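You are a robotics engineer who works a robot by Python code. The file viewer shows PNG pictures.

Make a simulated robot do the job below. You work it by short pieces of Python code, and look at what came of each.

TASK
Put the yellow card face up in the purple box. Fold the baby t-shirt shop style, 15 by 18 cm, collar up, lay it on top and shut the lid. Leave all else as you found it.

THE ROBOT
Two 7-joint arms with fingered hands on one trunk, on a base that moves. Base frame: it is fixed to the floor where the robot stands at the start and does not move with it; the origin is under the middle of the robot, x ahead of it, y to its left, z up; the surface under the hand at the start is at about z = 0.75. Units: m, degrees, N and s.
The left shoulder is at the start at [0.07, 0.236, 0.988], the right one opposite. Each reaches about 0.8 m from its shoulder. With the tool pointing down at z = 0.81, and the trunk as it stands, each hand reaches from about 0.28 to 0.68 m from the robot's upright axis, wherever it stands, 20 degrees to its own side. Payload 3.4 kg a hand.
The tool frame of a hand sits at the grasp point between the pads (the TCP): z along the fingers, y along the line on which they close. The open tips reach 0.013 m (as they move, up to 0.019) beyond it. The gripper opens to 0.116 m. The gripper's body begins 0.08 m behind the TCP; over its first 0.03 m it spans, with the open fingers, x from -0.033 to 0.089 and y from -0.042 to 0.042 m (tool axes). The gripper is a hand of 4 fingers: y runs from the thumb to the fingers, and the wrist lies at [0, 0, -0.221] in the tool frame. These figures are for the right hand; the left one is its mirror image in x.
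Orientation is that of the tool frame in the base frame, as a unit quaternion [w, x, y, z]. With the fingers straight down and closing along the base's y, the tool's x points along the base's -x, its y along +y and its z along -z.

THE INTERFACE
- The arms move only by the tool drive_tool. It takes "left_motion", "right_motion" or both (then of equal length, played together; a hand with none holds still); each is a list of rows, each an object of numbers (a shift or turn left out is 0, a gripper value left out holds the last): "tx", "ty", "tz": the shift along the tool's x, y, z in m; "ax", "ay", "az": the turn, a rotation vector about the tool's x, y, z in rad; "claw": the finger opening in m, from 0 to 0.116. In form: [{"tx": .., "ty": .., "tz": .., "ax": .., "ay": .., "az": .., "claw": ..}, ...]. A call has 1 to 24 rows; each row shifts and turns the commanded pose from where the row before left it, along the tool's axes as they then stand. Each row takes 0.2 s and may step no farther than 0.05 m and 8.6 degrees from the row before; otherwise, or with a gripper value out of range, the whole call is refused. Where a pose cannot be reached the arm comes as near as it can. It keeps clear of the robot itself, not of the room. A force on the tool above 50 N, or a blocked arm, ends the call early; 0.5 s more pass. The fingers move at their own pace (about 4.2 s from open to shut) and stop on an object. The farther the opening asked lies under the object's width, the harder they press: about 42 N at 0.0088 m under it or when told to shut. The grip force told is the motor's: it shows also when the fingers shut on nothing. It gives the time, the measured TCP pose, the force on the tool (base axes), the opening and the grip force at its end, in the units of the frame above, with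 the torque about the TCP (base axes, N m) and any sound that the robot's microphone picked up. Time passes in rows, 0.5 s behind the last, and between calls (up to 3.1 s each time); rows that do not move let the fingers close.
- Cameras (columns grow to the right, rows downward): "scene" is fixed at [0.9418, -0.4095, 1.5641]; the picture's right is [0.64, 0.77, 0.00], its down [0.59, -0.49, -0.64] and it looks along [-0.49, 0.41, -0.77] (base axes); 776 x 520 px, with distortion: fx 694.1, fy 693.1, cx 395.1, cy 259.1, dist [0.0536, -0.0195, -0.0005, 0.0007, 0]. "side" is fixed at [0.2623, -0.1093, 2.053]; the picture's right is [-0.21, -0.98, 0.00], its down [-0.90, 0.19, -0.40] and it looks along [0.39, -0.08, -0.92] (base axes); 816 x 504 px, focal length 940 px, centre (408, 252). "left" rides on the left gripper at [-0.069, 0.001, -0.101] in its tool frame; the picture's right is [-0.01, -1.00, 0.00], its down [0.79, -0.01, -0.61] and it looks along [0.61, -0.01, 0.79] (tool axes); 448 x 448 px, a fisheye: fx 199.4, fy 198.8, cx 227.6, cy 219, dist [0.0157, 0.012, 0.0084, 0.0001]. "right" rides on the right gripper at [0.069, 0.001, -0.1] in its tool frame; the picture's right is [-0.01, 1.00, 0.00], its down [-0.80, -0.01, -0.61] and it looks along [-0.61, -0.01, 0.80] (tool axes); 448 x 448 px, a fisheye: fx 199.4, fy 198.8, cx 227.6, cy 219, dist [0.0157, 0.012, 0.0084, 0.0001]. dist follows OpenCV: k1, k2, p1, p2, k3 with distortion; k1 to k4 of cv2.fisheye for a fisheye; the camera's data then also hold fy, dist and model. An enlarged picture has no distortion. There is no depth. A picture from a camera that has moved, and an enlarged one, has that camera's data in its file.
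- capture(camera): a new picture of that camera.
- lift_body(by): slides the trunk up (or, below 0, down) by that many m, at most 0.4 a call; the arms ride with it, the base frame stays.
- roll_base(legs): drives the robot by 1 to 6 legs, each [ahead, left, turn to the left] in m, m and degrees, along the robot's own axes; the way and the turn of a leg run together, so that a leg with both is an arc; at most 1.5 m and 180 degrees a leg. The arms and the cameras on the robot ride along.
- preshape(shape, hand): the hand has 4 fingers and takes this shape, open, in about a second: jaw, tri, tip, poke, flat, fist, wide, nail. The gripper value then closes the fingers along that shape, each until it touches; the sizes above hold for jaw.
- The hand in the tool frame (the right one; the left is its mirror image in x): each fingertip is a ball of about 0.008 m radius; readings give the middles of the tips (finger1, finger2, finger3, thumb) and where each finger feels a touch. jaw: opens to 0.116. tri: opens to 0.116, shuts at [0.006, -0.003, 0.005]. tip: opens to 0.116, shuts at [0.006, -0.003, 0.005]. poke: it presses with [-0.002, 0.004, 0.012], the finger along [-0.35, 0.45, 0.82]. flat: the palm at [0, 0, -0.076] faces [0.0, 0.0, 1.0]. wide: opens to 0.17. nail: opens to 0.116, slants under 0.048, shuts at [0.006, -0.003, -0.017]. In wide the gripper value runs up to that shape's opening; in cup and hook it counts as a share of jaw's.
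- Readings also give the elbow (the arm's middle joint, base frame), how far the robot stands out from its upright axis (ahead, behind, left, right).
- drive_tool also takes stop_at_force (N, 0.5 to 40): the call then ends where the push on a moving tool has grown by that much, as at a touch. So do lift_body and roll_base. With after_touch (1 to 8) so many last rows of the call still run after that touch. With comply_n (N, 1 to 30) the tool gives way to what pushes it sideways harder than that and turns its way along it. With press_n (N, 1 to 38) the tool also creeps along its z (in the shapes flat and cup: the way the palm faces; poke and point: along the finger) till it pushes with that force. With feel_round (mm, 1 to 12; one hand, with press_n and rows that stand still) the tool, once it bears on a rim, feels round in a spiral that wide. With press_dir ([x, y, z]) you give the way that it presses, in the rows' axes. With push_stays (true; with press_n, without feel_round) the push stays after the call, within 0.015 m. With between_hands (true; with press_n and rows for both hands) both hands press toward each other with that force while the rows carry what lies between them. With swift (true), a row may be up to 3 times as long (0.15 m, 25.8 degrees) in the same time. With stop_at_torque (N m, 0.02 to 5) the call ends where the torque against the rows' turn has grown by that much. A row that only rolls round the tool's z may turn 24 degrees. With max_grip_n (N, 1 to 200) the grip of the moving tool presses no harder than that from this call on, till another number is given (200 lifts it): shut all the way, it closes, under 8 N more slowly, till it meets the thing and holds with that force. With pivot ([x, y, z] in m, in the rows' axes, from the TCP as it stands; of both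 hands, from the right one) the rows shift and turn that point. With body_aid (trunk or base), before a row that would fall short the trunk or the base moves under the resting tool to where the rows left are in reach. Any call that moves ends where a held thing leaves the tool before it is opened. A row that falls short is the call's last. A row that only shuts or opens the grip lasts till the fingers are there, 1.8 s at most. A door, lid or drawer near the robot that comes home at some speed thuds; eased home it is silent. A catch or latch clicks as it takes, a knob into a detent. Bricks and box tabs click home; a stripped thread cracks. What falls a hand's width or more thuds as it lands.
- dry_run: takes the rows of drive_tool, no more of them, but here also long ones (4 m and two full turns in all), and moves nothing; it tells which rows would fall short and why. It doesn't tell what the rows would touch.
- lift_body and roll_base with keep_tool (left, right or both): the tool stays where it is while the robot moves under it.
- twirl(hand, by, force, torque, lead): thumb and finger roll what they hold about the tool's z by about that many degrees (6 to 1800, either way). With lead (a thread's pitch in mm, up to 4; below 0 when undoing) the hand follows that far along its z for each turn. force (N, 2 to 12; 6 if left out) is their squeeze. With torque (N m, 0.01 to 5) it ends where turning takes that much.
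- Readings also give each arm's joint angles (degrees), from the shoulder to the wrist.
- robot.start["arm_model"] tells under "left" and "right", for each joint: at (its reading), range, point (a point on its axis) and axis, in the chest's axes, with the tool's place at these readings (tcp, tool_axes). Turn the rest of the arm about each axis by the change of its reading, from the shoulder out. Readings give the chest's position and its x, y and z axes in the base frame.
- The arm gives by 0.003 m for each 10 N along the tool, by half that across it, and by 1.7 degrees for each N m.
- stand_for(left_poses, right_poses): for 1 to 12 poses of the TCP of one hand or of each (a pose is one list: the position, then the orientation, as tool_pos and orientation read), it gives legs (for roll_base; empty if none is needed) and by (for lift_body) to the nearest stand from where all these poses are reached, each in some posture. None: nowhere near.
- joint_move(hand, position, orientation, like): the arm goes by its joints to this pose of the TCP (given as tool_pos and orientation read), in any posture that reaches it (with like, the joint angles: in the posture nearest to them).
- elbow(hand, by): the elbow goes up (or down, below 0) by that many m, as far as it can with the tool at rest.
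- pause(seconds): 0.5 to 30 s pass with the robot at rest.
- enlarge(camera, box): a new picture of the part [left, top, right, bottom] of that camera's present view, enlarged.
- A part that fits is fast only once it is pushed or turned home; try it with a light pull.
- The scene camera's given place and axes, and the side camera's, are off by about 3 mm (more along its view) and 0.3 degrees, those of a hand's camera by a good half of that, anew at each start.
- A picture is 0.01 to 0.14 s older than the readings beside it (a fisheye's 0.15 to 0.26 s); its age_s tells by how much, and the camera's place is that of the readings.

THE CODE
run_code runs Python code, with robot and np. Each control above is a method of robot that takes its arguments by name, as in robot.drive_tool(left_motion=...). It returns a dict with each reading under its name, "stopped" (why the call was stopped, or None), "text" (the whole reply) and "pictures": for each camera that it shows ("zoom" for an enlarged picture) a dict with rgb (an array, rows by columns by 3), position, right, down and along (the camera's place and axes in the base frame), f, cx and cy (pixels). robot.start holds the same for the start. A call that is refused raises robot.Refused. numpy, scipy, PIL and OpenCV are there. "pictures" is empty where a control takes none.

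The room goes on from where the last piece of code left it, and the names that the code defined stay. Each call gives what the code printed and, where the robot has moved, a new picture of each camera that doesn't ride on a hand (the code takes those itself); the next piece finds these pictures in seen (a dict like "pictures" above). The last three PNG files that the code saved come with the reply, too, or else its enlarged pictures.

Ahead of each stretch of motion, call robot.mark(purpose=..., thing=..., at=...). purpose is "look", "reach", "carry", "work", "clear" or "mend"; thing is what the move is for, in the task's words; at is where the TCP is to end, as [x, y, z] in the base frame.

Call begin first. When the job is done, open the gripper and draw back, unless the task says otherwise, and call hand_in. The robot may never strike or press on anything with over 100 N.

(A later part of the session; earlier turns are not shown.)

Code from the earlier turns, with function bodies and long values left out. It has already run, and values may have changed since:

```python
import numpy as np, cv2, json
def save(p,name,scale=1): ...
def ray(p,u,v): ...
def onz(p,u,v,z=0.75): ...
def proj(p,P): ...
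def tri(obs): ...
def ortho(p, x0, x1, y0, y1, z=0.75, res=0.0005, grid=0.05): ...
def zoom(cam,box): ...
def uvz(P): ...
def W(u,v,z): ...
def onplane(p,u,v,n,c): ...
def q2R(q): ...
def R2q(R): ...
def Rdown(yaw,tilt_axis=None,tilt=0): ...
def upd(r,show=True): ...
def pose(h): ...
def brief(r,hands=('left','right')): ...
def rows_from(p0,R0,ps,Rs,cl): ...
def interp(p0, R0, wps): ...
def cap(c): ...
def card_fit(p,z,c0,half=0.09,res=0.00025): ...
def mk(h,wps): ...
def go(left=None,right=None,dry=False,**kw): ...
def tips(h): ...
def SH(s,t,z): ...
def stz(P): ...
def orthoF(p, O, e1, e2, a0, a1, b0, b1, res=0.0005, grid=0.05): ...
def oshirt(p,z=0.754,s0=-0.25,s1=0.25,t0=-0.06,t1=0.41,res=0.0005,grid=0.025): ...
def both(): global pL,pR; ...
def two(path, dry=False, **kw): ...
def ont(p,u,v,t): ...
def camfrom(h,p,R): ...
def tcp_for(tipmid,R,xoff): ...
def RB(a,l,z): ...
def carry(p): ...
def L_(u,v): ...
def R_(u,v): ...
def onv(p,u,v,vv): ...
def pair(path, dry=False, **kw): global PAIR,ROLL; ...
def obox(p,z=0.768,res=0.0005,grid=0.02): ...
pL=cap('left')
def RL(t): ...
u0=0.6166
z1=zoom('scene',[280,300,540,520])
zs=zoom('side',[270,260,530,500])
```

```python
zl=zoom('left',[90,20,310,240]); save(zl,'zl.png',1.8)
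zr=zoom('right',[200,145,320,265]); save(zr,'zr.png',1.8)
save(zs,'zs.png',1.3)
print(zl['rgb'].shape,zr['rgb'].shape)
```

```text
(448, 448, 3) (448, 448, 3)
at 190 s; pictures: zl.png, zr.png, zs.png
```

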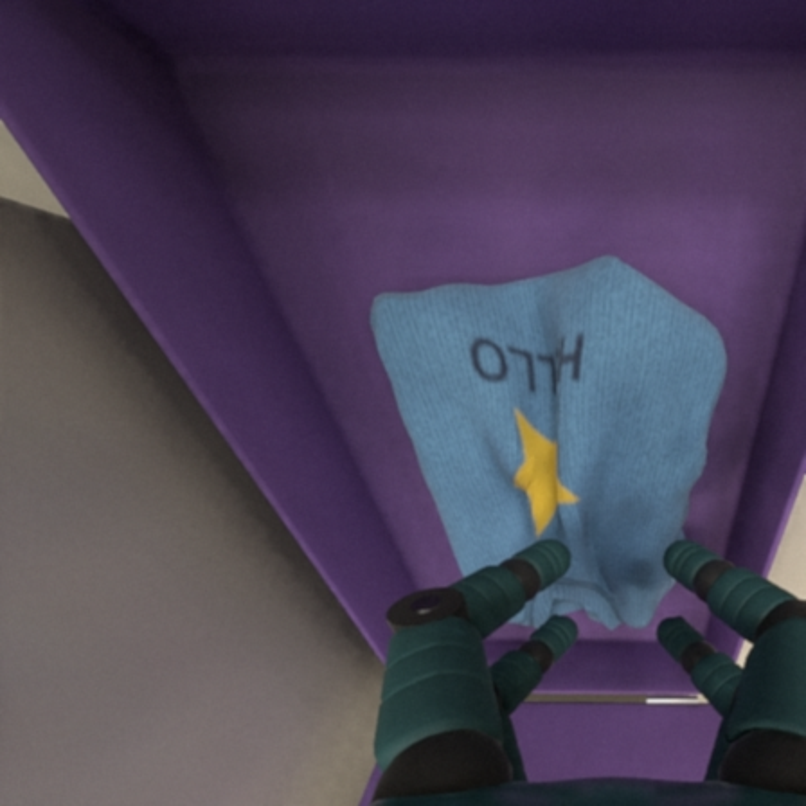

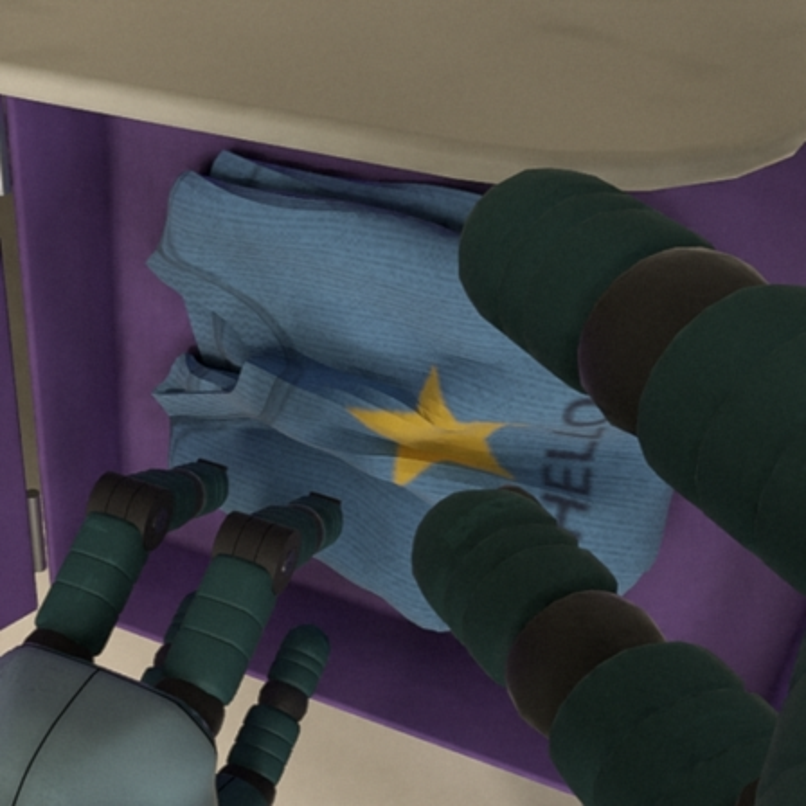

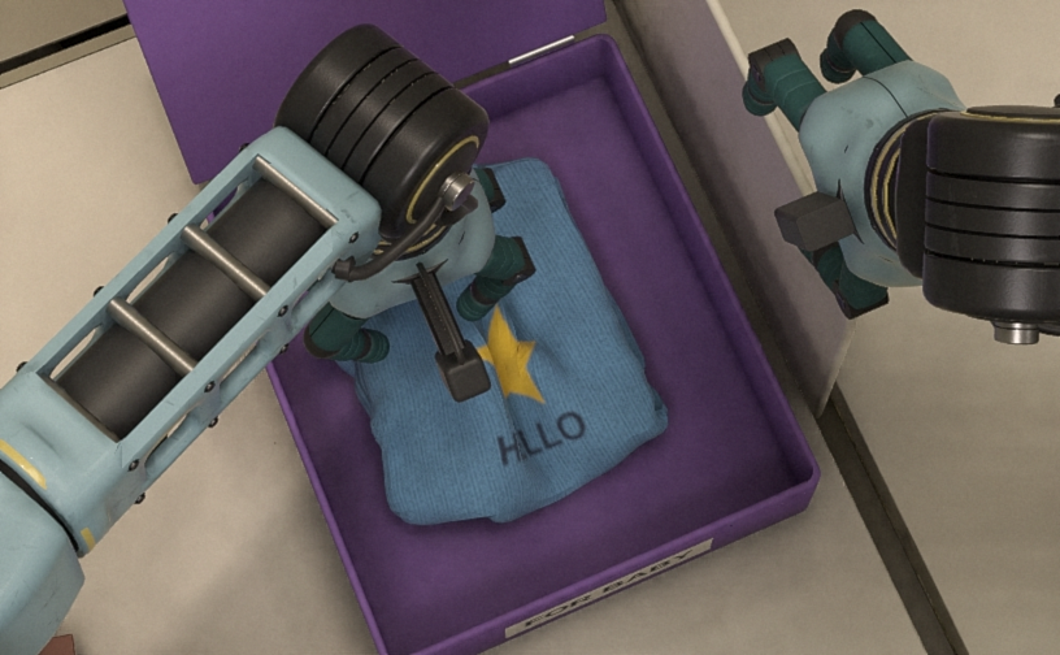

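```python
def o(p,s,x,y): return (p,x/s,y/s)
pts={'star top':[o(zl,1.8,538,535),o(zr,1.8,347,408),o(z1,1.3,447,355),o(zs,1.3,498,305)],
'star left':[o(zl,1.8,580,500),o(zr,1.8,400,486),o(z1,1.3,446,288)],
'star bot right':[o(zl,1.8,514,406),o(zr,1.8,512,424),o(zs,1.3,545,404)],
'star right':[o(zr,1.8,434,366),o(z1,1.3,390,367)],
'collar ridge':[o(zr,1.8,243,364),o(z1,1.3,513,423)],
'collar R pt':[o(zr,1.8,147,263),o(z1,1.3,603,556)],
'collar L pt':[o(zr,1.8,153,394),o(z1,1.3,678,452)],
'R shoulder':[o(zr,1.8,187,171),o(z1,1.3,500,597)],
'R hem':[o(zr,1.8,222,151),o(z1,1.3,478,602)],
'O':[o(zl,1.8,490,360),o(z1,1.3,298,295),o(zs,1.3,570,427)],
'H':[o(zl,1.8,579,336),o(z1,1.3,349,210),o(zs,1.3,503,465)]}
for k,v in pts.items():
    X,e=tri(v); print(k,uvz(X),e)
```

```text
star top [ 0.5907 -0.2844  0.7966] [0.0027, 0.0002, 0.0012, 0.0032]
star left [ 0.5728 -0.2625  0.7986] [0.002, 0.0028, 0.001]
star bot right [ 0.5383 -0.2877  0.7866] [0.0026, 0.0033, 0.005]
star right [ 0.5705 -0.2941  0.7757] [0.0003, 0.0003]
collar ridge [ 0.6284 -0.2887  0.7929] [0.0007, 0.0007]
collar R pt [ 0.6807 -0.2987  0.7619] [0.0005, 0.0005]
collar L pt [ 0.6788 -0.2457  0.763 ] [0.0009, 0.0009]
R shoulder [ 0.6612 -0.3385  0.7687] [0.0003, 0.0003]
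R hem [ 0.6536 -0.3425  0.7586] [0.0002, 0.0002]
O [ 0.522  -0.2954  0.7807] [0.0037, 0.0005, 0.0036]
H [ 0.5157 -0.2564  0.7881] [0.0044, 0.0015, 0.0034]
at 190 s; pictures: none, as the robot has not moved
```

```python
robot.mark(purpose="work",thing="baby t-shirt, smooth the front",at=W(0.60,-0.281,0.778).tolist())
CMD={}
r=go(left=[(W(0.60,-0.272,0.82),RL(-4),0.045,3),(W(0.60,-0.273,0.795),RL(-5),0.045,2)])
r=go(left=[(W(0.60,-0.273,0.770),RL(-5),0.045,7)],stop_at_force=4.5)
print(tips('left'))
```

```text
t 191.7 stopped None | clock: 191.7
  left p [0.6422, -0.1479, 0.7955] uvz [ 0.5998 -0.273   0.7955] F [-0.2, 0.2, -0.2] w 0.045 g 0.1 q [77.9, -11.4, -97.7, 47.1, -97.8, 82.6, 150.4] elb [ 0.4246 -0.0497  1.082 ]
   left joints allow a turn about the tool's z of: [320.0, -20.0]
t 193.3 stopped stopped in row 6 (left hand): the force on the tool changed by as much as was asked; the commanded pose now lies on the row's line, as far along as the tool got | clock: 193.3
  left p [0.6422, -0.148, 0.7837] uvz [ 0.5998 -0.2731  0.7837] F [-0.7, -0.2, 2.3] w 0.0446 g 0.0 q [76.6, -12.2, -98.3, 45.3, -98.2, 81.4, 149.6] elb [ 0.4219 -0.0532  1.077 ]
   left joints allow a turn about the tool's z of: [320.0, -20.0]
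   stopped in row 6 (left hand): the force on the tool changed by as much as was asked; the commanded pose now lies on the row's line, as far along as the tool got
[array([ 0.581 , -0.3029,  0.7772]), array([ 0.6189, -0.3027,  0.7765]), array([ 0.6191, -0.2416,  0.7815]), array([ 0.581 , -0.2435,  0.7814])]
at 193 s; pictures: scene, side
```

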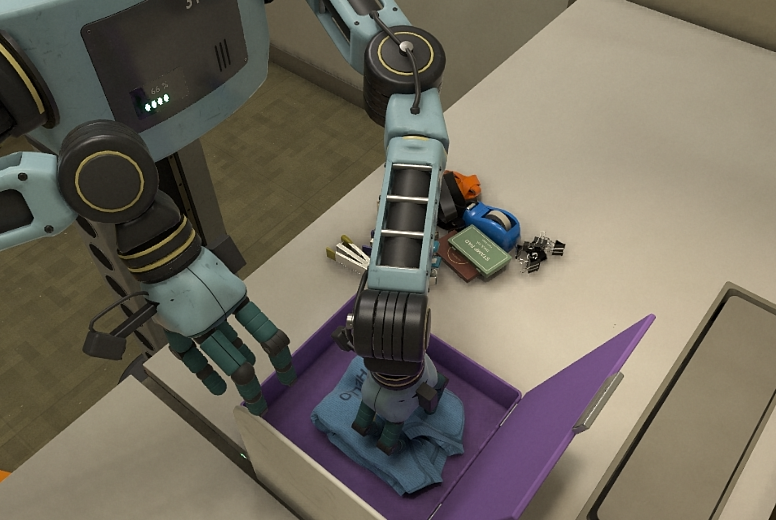

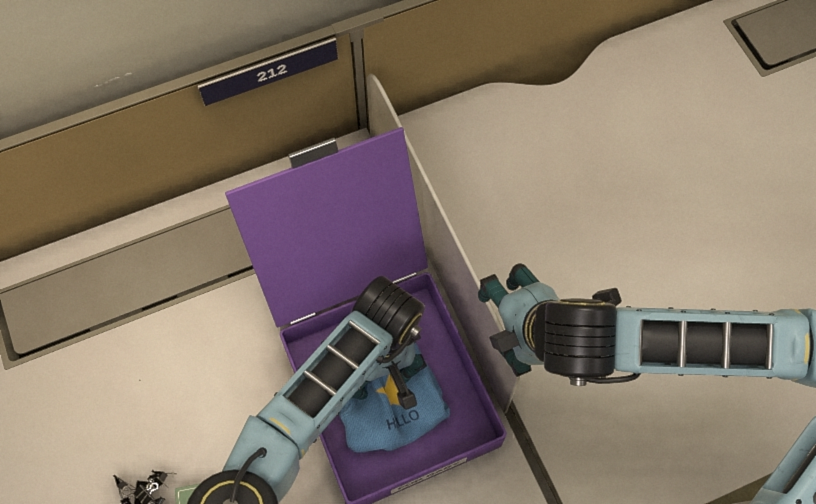

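```python
print(r['text'])
both()
z1=zoom('scene',[280,300,540,520]); save(z1,'z1.png',1.3)
```

```text
clock: 193.3
left_tool_pos: [0.6422, -0.148, 0.7837]
left_orientation: [-0.044, 0.994, 0.101, -0.006]
left_wrist_force: [-0.7, -0.2, 2.3]
left_wrist_torque: [-0.02, -0.05, -0.01]
left_width: 0.0446
left_finger_force: 0.0
left_shape: jaw
left_fingertips: [[-0.0188, 0.0303, 0.0039], [0.0191, 0.0302, 0.0045], [0.0194, -0.0311, 0.0049], [-0.0187, -0.0293, 0.005]]
left_joint angles: [76.6, -12.2, -98.3, 45.3, -98.2, 81.4, 149.6]
left_elbow: [0.424, 0.032, 1.077]
right_tool_pos: [0.6106, -0.3062, 1.0101]
right_orientation: [-0.188, 0.754, -0.612, 0.149]
right_wrist_force: [-0.3, -0.1, -0.8]
right_wrist_torque: [0.04, -0.13, 0.03]
right_width: 0.049
right_finger_force: 0.3
right_shape: jaw
right_fingertips: [[0.0193, 0.0332, 0.0048], [-0.0186, 0.0318, 0.0052], [-0.0184, -0.033, 0.0053], [0.0192, -0.0334, 0.0047]]
right_joint angles: [119.1, 69.2, -105.6, 135.7, -99.9, 79.3, 67.0]
right_elbow: [0.41, -0.616, 1.194]
left joints allow a turn about the tool's z of: [320.0, -20.0]
trunk travel left (down, up): [-0.648, 0.292]
robot x, y, heading: [0.1412, -0.1826, 11.6]
stands out: [0.55, 0.26, 0.3, 0.55]
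chest position: [0.1402, -0.1808, 1.141]
chest axes: [[0.98, 0.1988, -0.0025], [-0.1988, 0.98, 0.0015], [0.0028, -0.001, 1.0]]
stopped in row 6 (left hand): the force on the tool changed by as much as was asked; the commanded pose now lies on the row's line, as far along as the tool got
at 193 s; pictures: lr.png, z1.png
```

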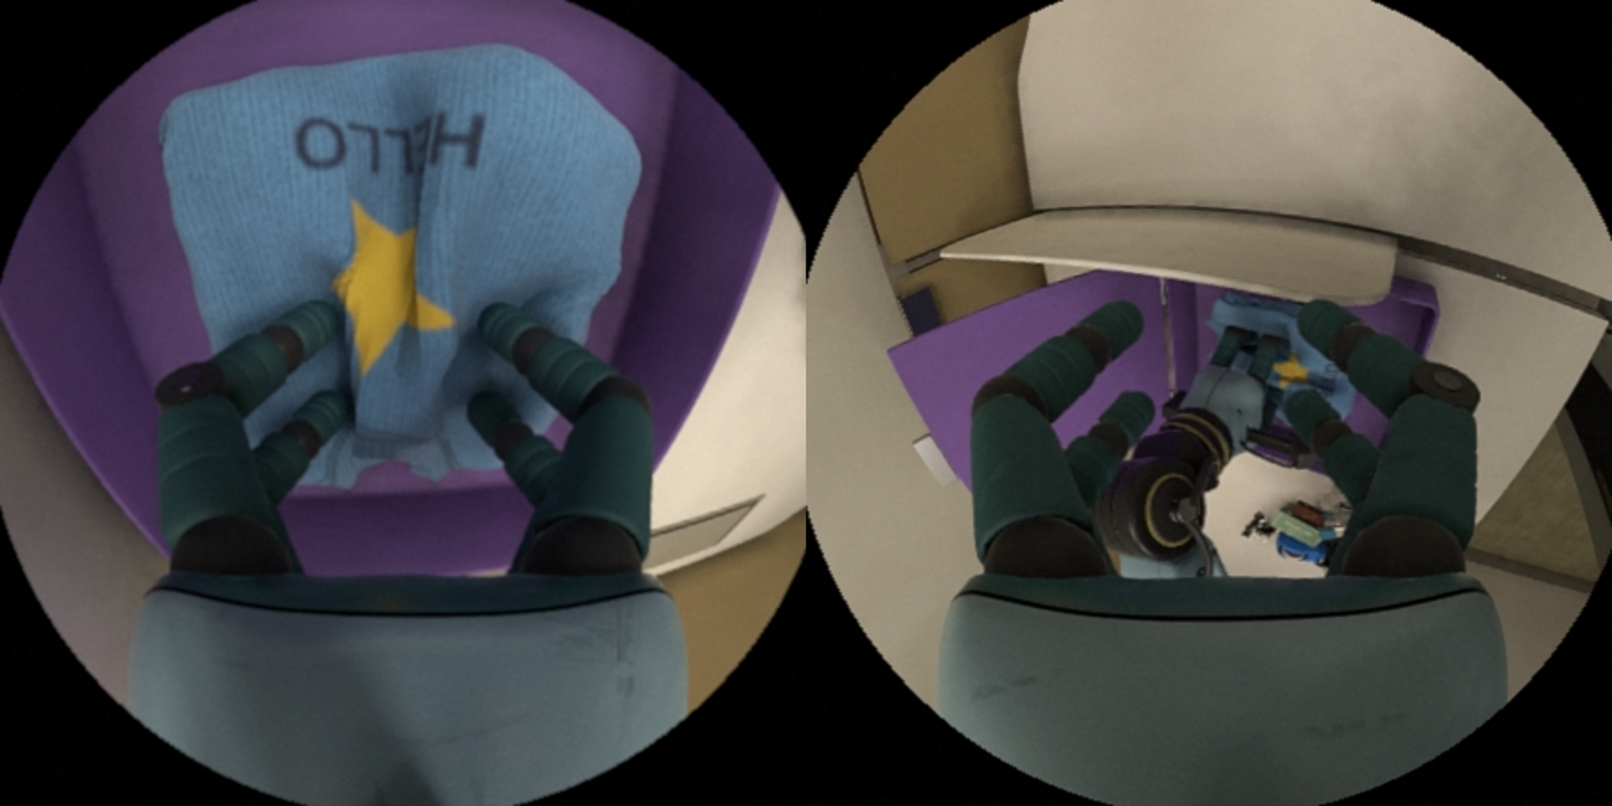

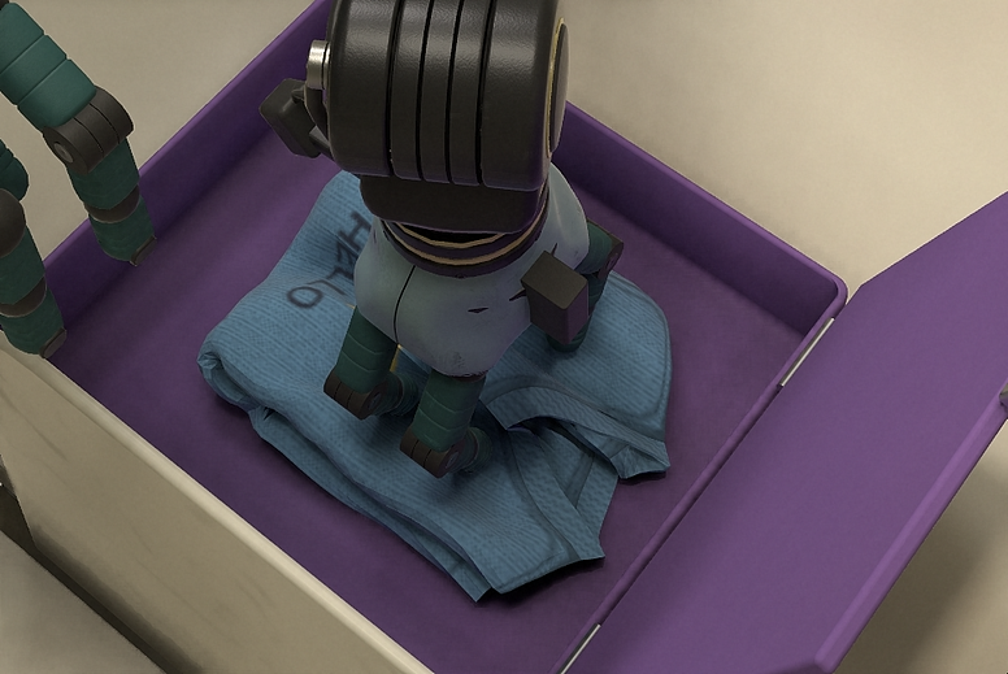

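```python
r=go(left=[(W(0.60,-0.273,0.7805),RL(-8),0.045,2)]+[(W(0.60,-0.273-0.009*k/4,0.7805),RL(-8+0.4*k),0.045+0.005*k,1) for k in range(1,5)]+[(None,None,0.065,2)],stop_at_force=14)
```

```text
t 195.7 stopped None | clock: 195.7
  left p [0.645, -0.1585, 0.7822] uvz [ 0.6005 -0.2839  0.7822] F [0.4, -1.1, 3.6] w 0.0421 g 4.8 q [76.0, -16.8, -98.7, 38.5, -98.3, 81.8, 147.5] elb [ 0.4135 -0.074   1.076 ]
   left joints allow a turn about the tool's z of: [320.0, -20.0]
at 196 s; pictures: scene, side
```

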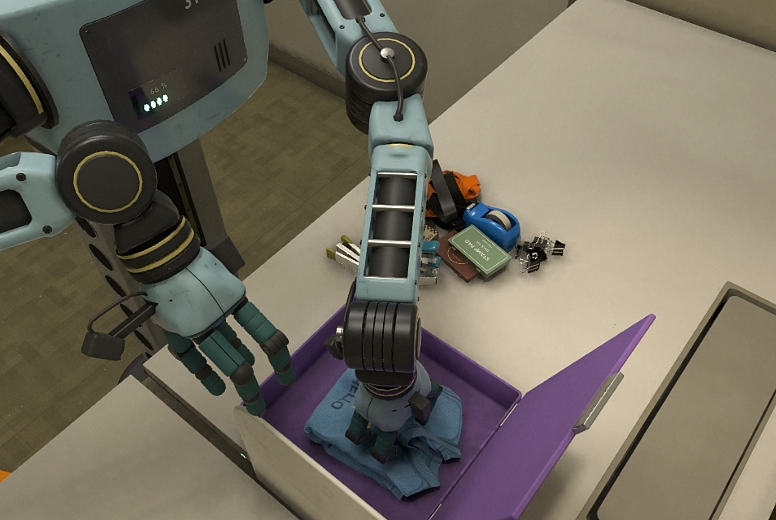

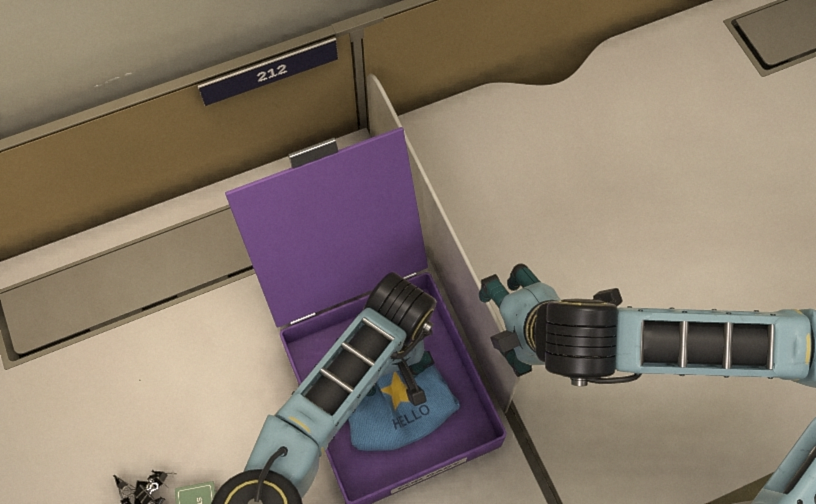

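```python
both()
z1=zoom('scene',[280,300,540,520]); save(z1,'z1.png',1.3)
zs=zoom('side',[270,260,530,500])
save(np.hstack([obox(zs,0.768),obox(z1,0.768),obox(pL,0.768)]),'o.png',1.1)
```

```text
at 197 s; pictures: lr.png, z1.png, o.png
```

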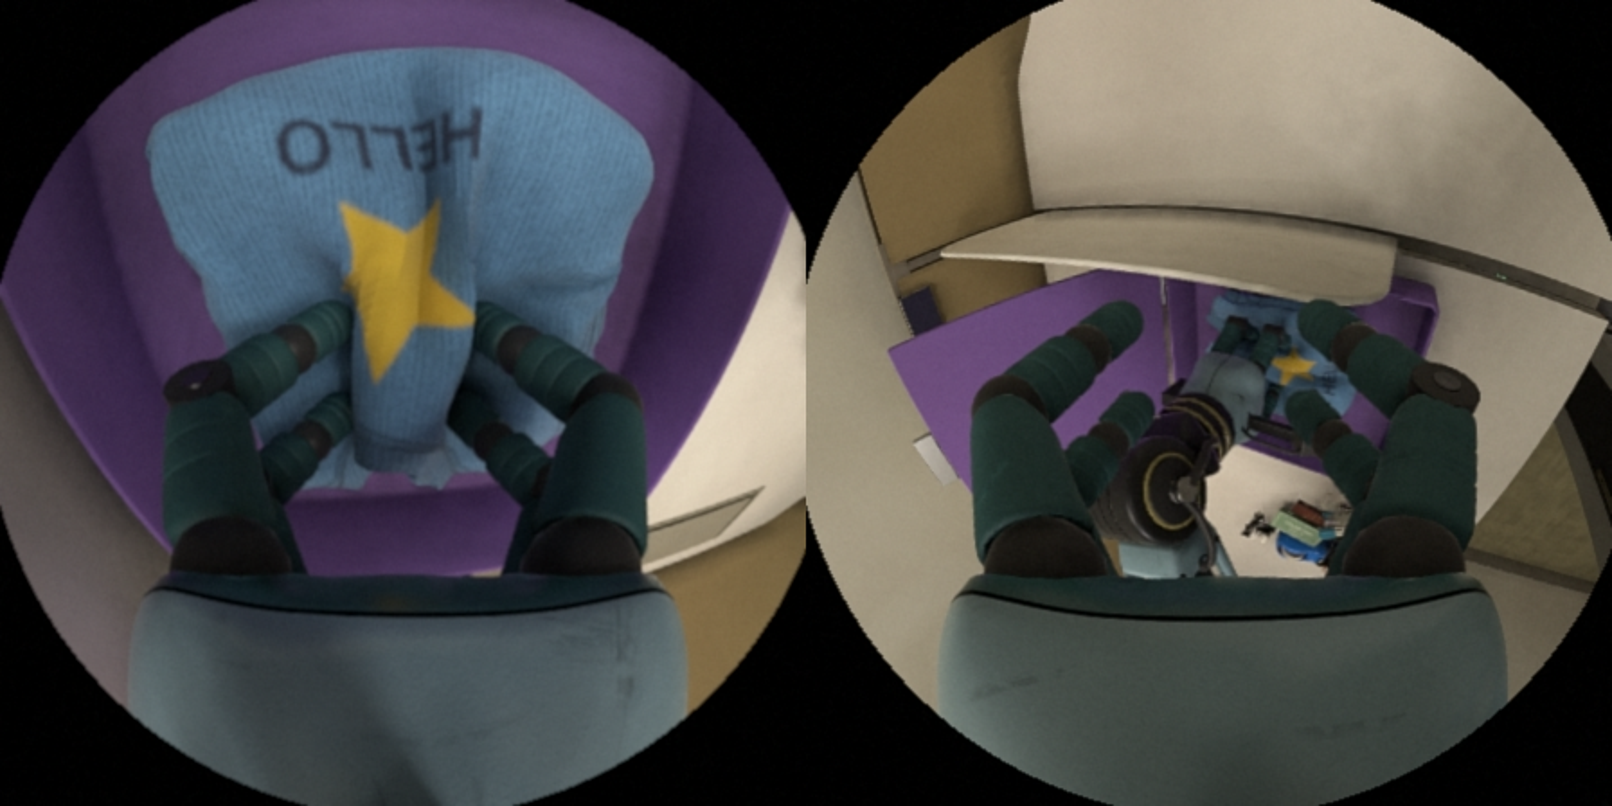

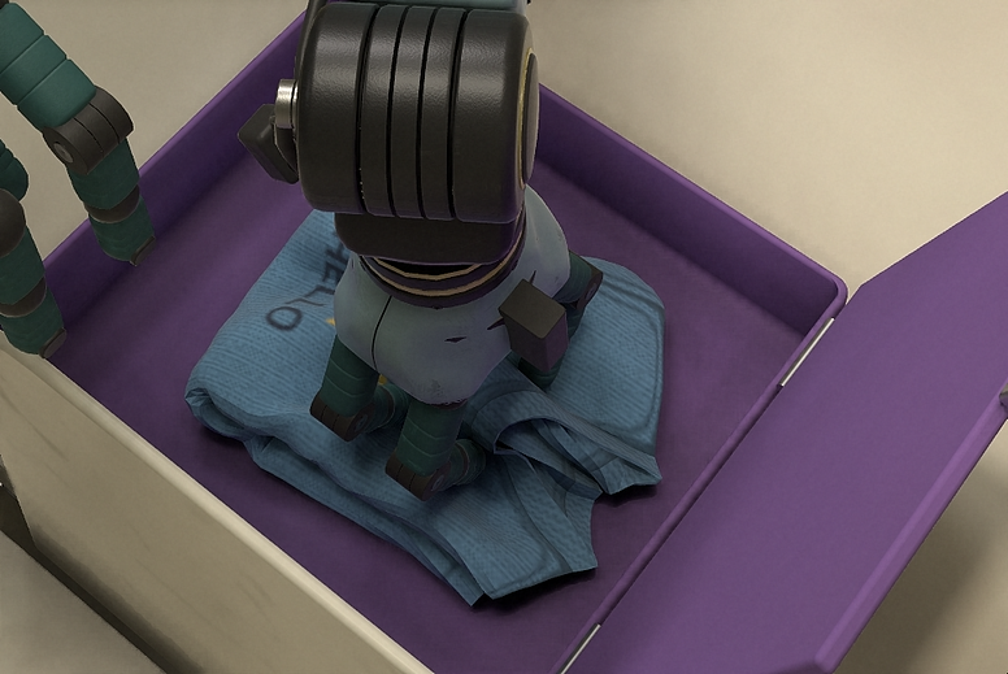

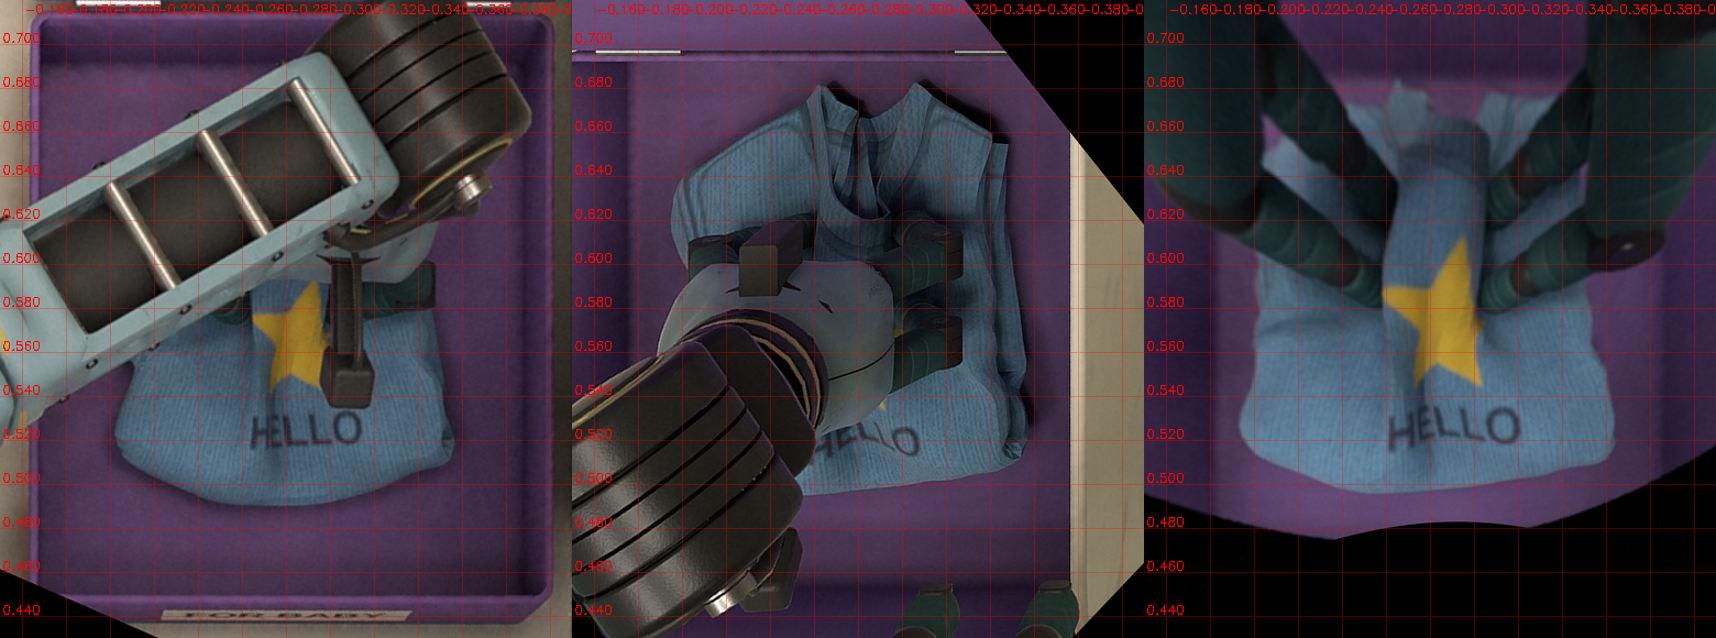

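```python
r=go(left=[(W(0.60,-0.282+0.0035*k,0.7815),RL(-6.4),0.065+0.004*k,1) for k in range(1,5)]+[(None,None,0.081,3)],stop_at_force=14)
print(tips('left'))
```

```text
t 198.8 stopped None | clock: 198.8
  left p [0.6419, -0.1442, 0.7829] uvz [ 0.6003 -0.2693  0.7829] F [0.2, -1.6, 5.5] w 0.0493 g 3.2 q [76.7, -12.1, -98.7, 45.2, -98.5, 81.8, 149.6] elb [ 0.4219 -0.0532  1.077 ]
   left joints allow a turn about the tool's z of: [320.0, -20.0]
[array([ 0.5812, -0.3017,  0.7742]), array([ 0.6191, -0.3003,  0.7742]), array([ 0.6193, -0.2399,  0.7817]), array([ 0.5815, -0.2367,  0.7821])]
at 199 s; pictures: scene, side
```

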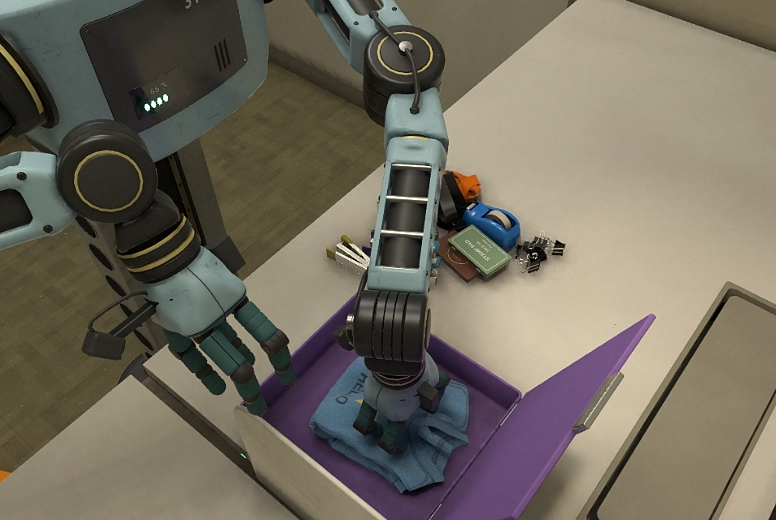

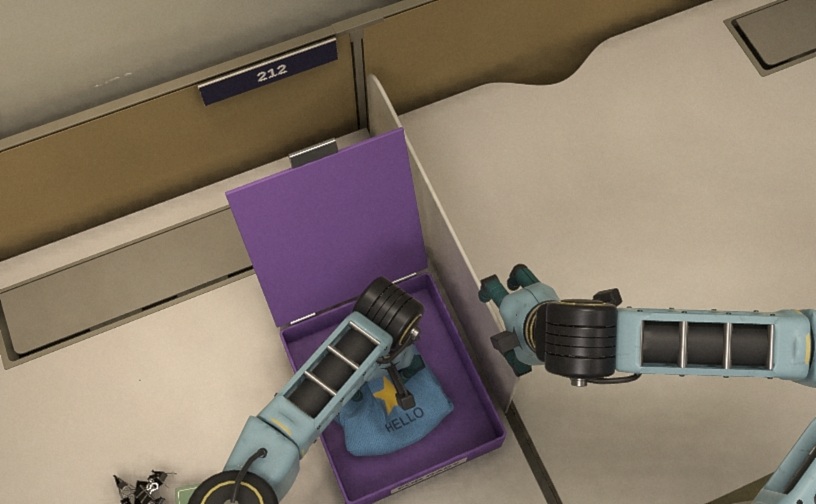

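```python
both()
z1=zoom('scene',[280,300,540,520]); save(z1,'z1.png',1.3)
zs=zoom('side',[270,260,530,500])
save(np.hstack([obox(zs,0.768),obox(z1,0.768),obox(pL,0.768)]),'o.png',1.1)
```

```text
at 199 s; pictures: lr.png, z1.png, o.png
```

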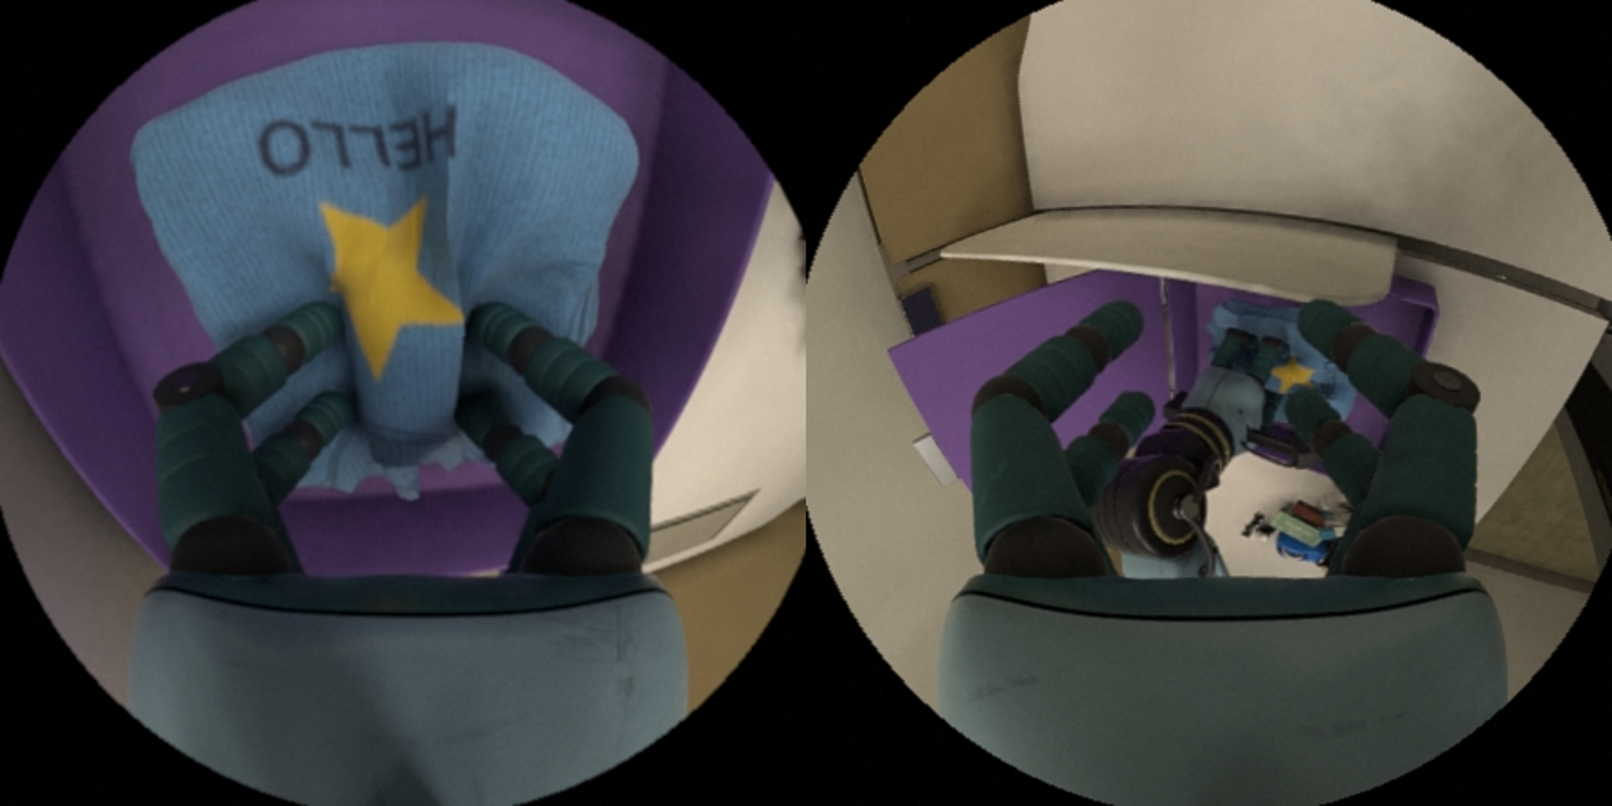

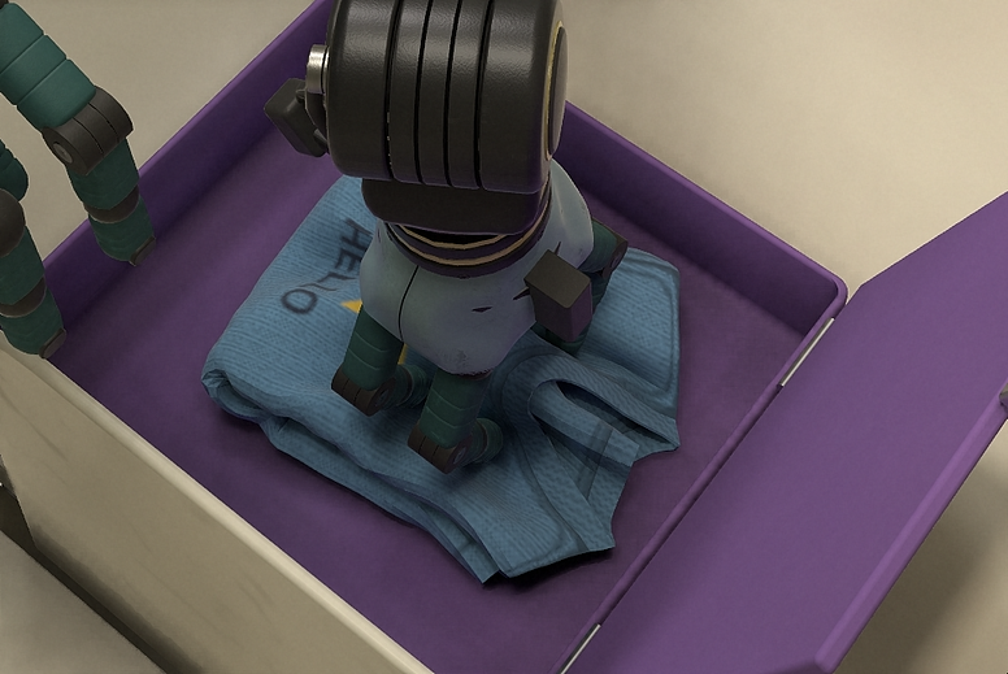

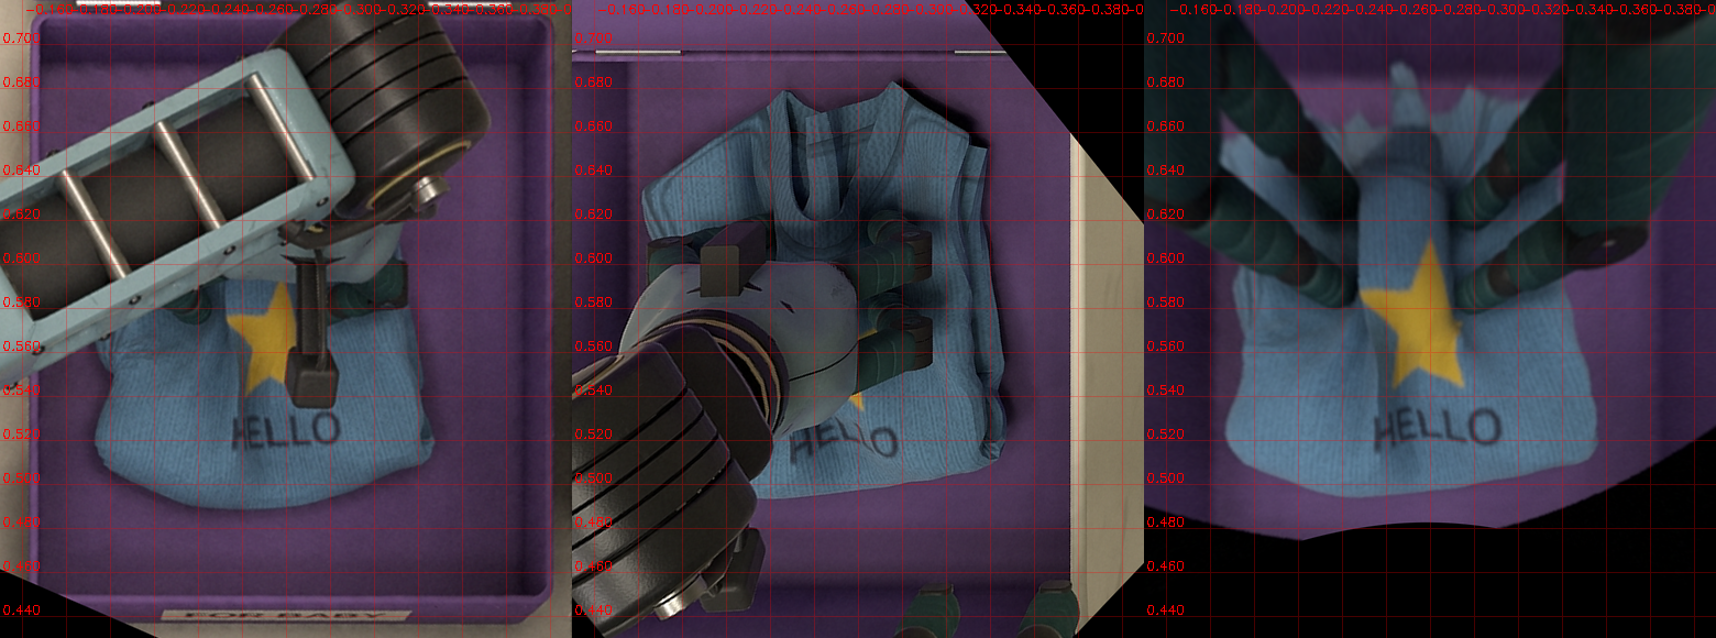

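```python
robot.mark(purpose="mend",thing="baby t-shirt, make room at its left edge",at=W(0.605,-0.25,0.845).tolist())
r=go(left=[(W(0.598,-0.289,0.7815),RL(-6.4),0.07,5),(W(0.598,-0.289,0.795),RL(-5),0.06,2),(W(0.598,-0.285,0.83),RL(-3),0.055,2),(W(0.605,-0.25,0.845),RL(0),0.04,3)])
```

```text
t 201.4 stopped stopped in row 9 (left hand): the held thing left the tool; the commanded pose is now the measured one | clock: 201.4
  left p [0.6429, -0.1603, 0.826] uvz [ 0.598  -0.2853  0.826 ] F [-0.2, 0.2, -0.4] w 0.0529 g 0.0 q [80.8, -10.6, -95.5, 50.5, -96.4, 84.1, 152.1] elb [ 0.4284 -0.0463  1.096 ]
   left joints allow a turn about the tool's z of: [320.0, -20.0]
   stopped in row 9 (left hand): the held thing left the tool; the commanded pose is now the measured one
at 201 s; pictures: scene, side
```

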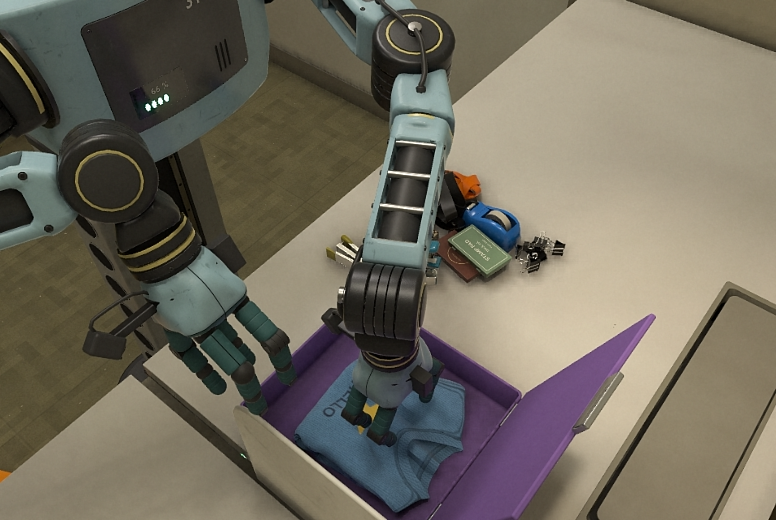

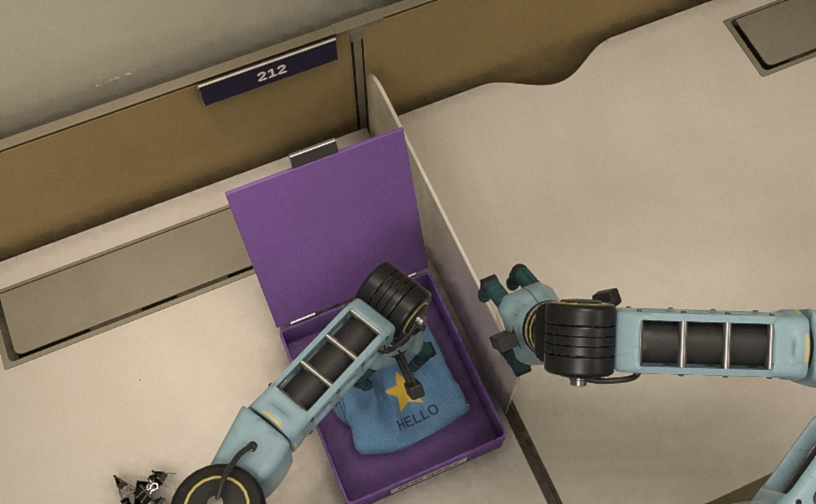

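```python
both()
z1=zoom('scene',[280,300,540,520]); save(z1,'z1.png',1.3)
zs=zoom('side',[270,260,530,500])
save(np.hstack([obox(zs,0.772),obox(z1,0.772),obox(pL,0.772)]),'o.png',1.1)
```

```text
at 202 s; pictures: lr.png, z1.png, o.png
```

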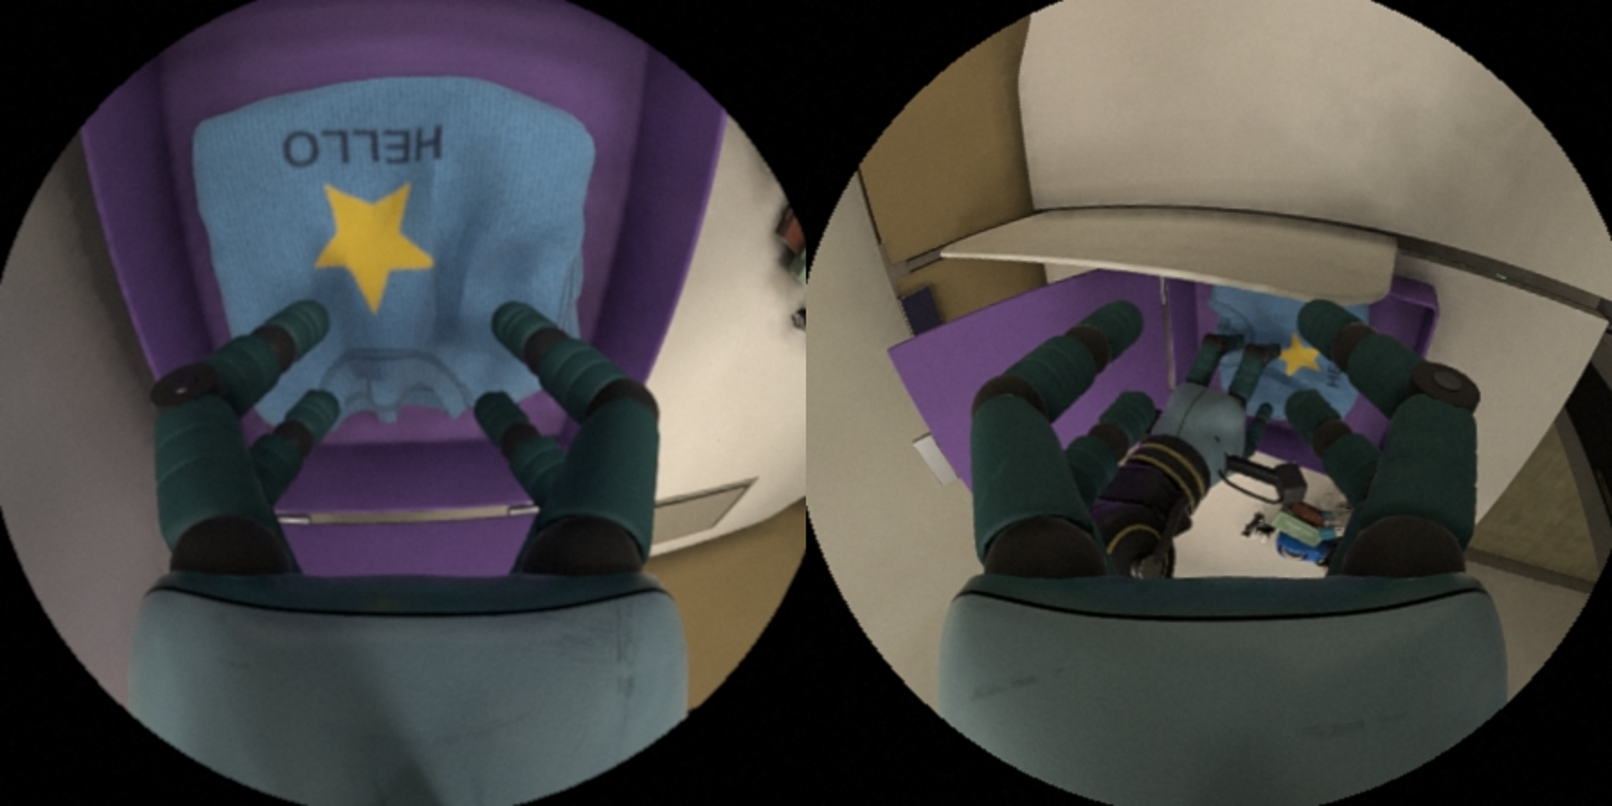

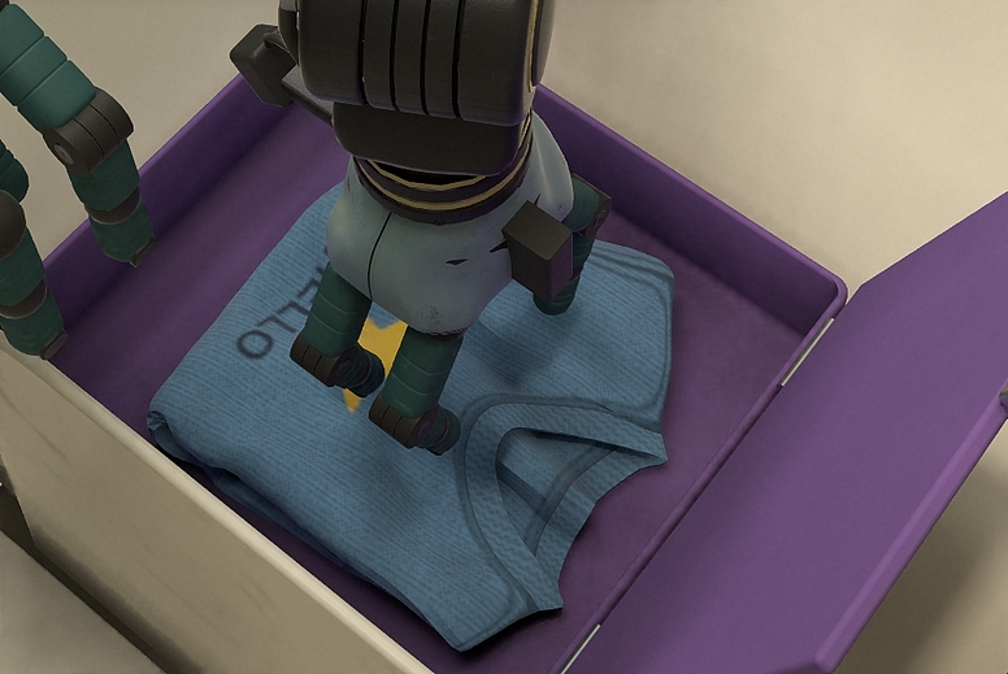

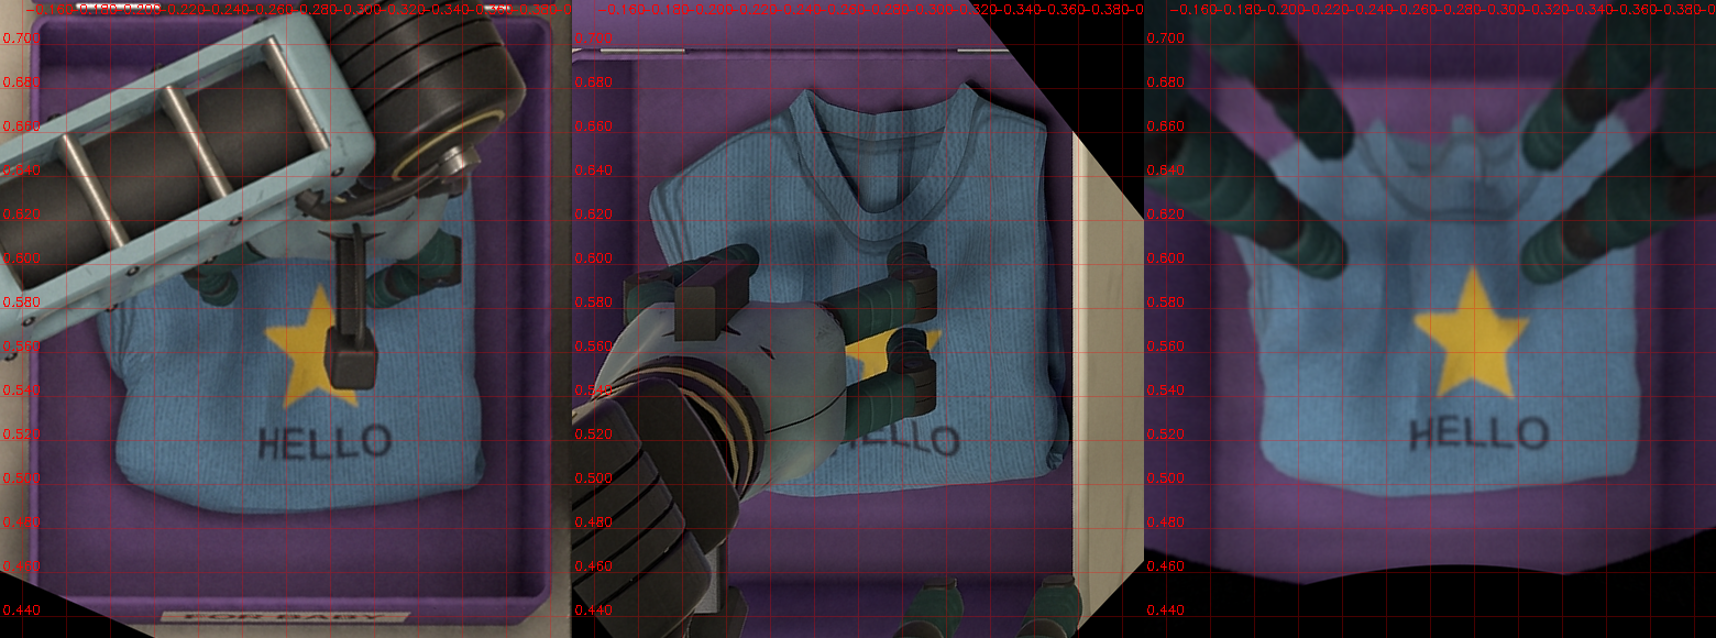

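```python
CMD={}
u0=0.613
robot.mark(purpose="mend",thing="baby t-shirt, left shoulder",at=W(u0,-0.243,0.775).tolist())
r=go(left=[(W(u0,-0.236,0.825),RL(-2),0.036,4),(W(u0,-0.233,0.80),RL(-2),0.036,2)])
if r['stopped'] is None:
    r=go(left=[(W(u0,-0.233,0.768),RL(-2),0.036,8)],stop_at_force=5)
print(tips('left'))
```

```text
t 203.4 stopped None | clock: 203.4
  left p [0.6471, -0.1059, 0.7998] uvz [ 0.613  -0.2328  0.7998] F [-0.1, 0.1, -0.4] w 0.0353 g 0.0 q [78.8, -0.2, -96.4, 58.2, -97.4, 80.4, 149.9] elb [0.4364 0.0031 1.085 ]
   left joints allow a turn about the tool's z of: [320.0, -20.0]
t 205.5 stopped stopped in row 8 (left hand): the force on the tool changed by as much as was asked; the commanded pose now lies on the row's line, as far along as the tool got | clock: 205.5
  left p [0.6472, -0.106, 0.7779] uvz [ 0.6131 -0.2329  0.7779] F [-0.2, 0.2, 2.4] w 0.0353 g 0.0 q [76.5, -1.5, -97.3, 55.2, -98.3, 78.2, 148.6] elb [ 0.433  -0.0034  1.074 ]
   left joints allow a turn about the tool's z of: [320.0, -20.0]
   stopped in row 8 (left hand): the force on the tool changed by as much as was asked; the commanded pose now lies on the row's line, as far along as the tool got
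[array([ 0.5941, -0.2578,  0.7736]), array([ 0.6324, -0.259 ,  0.7734]), array([ 0.6322, -0.2074,  0.7744]), array([ 0.5938, -0.2067,  0.7745])]
at 206 s; pictures: scene, side
```

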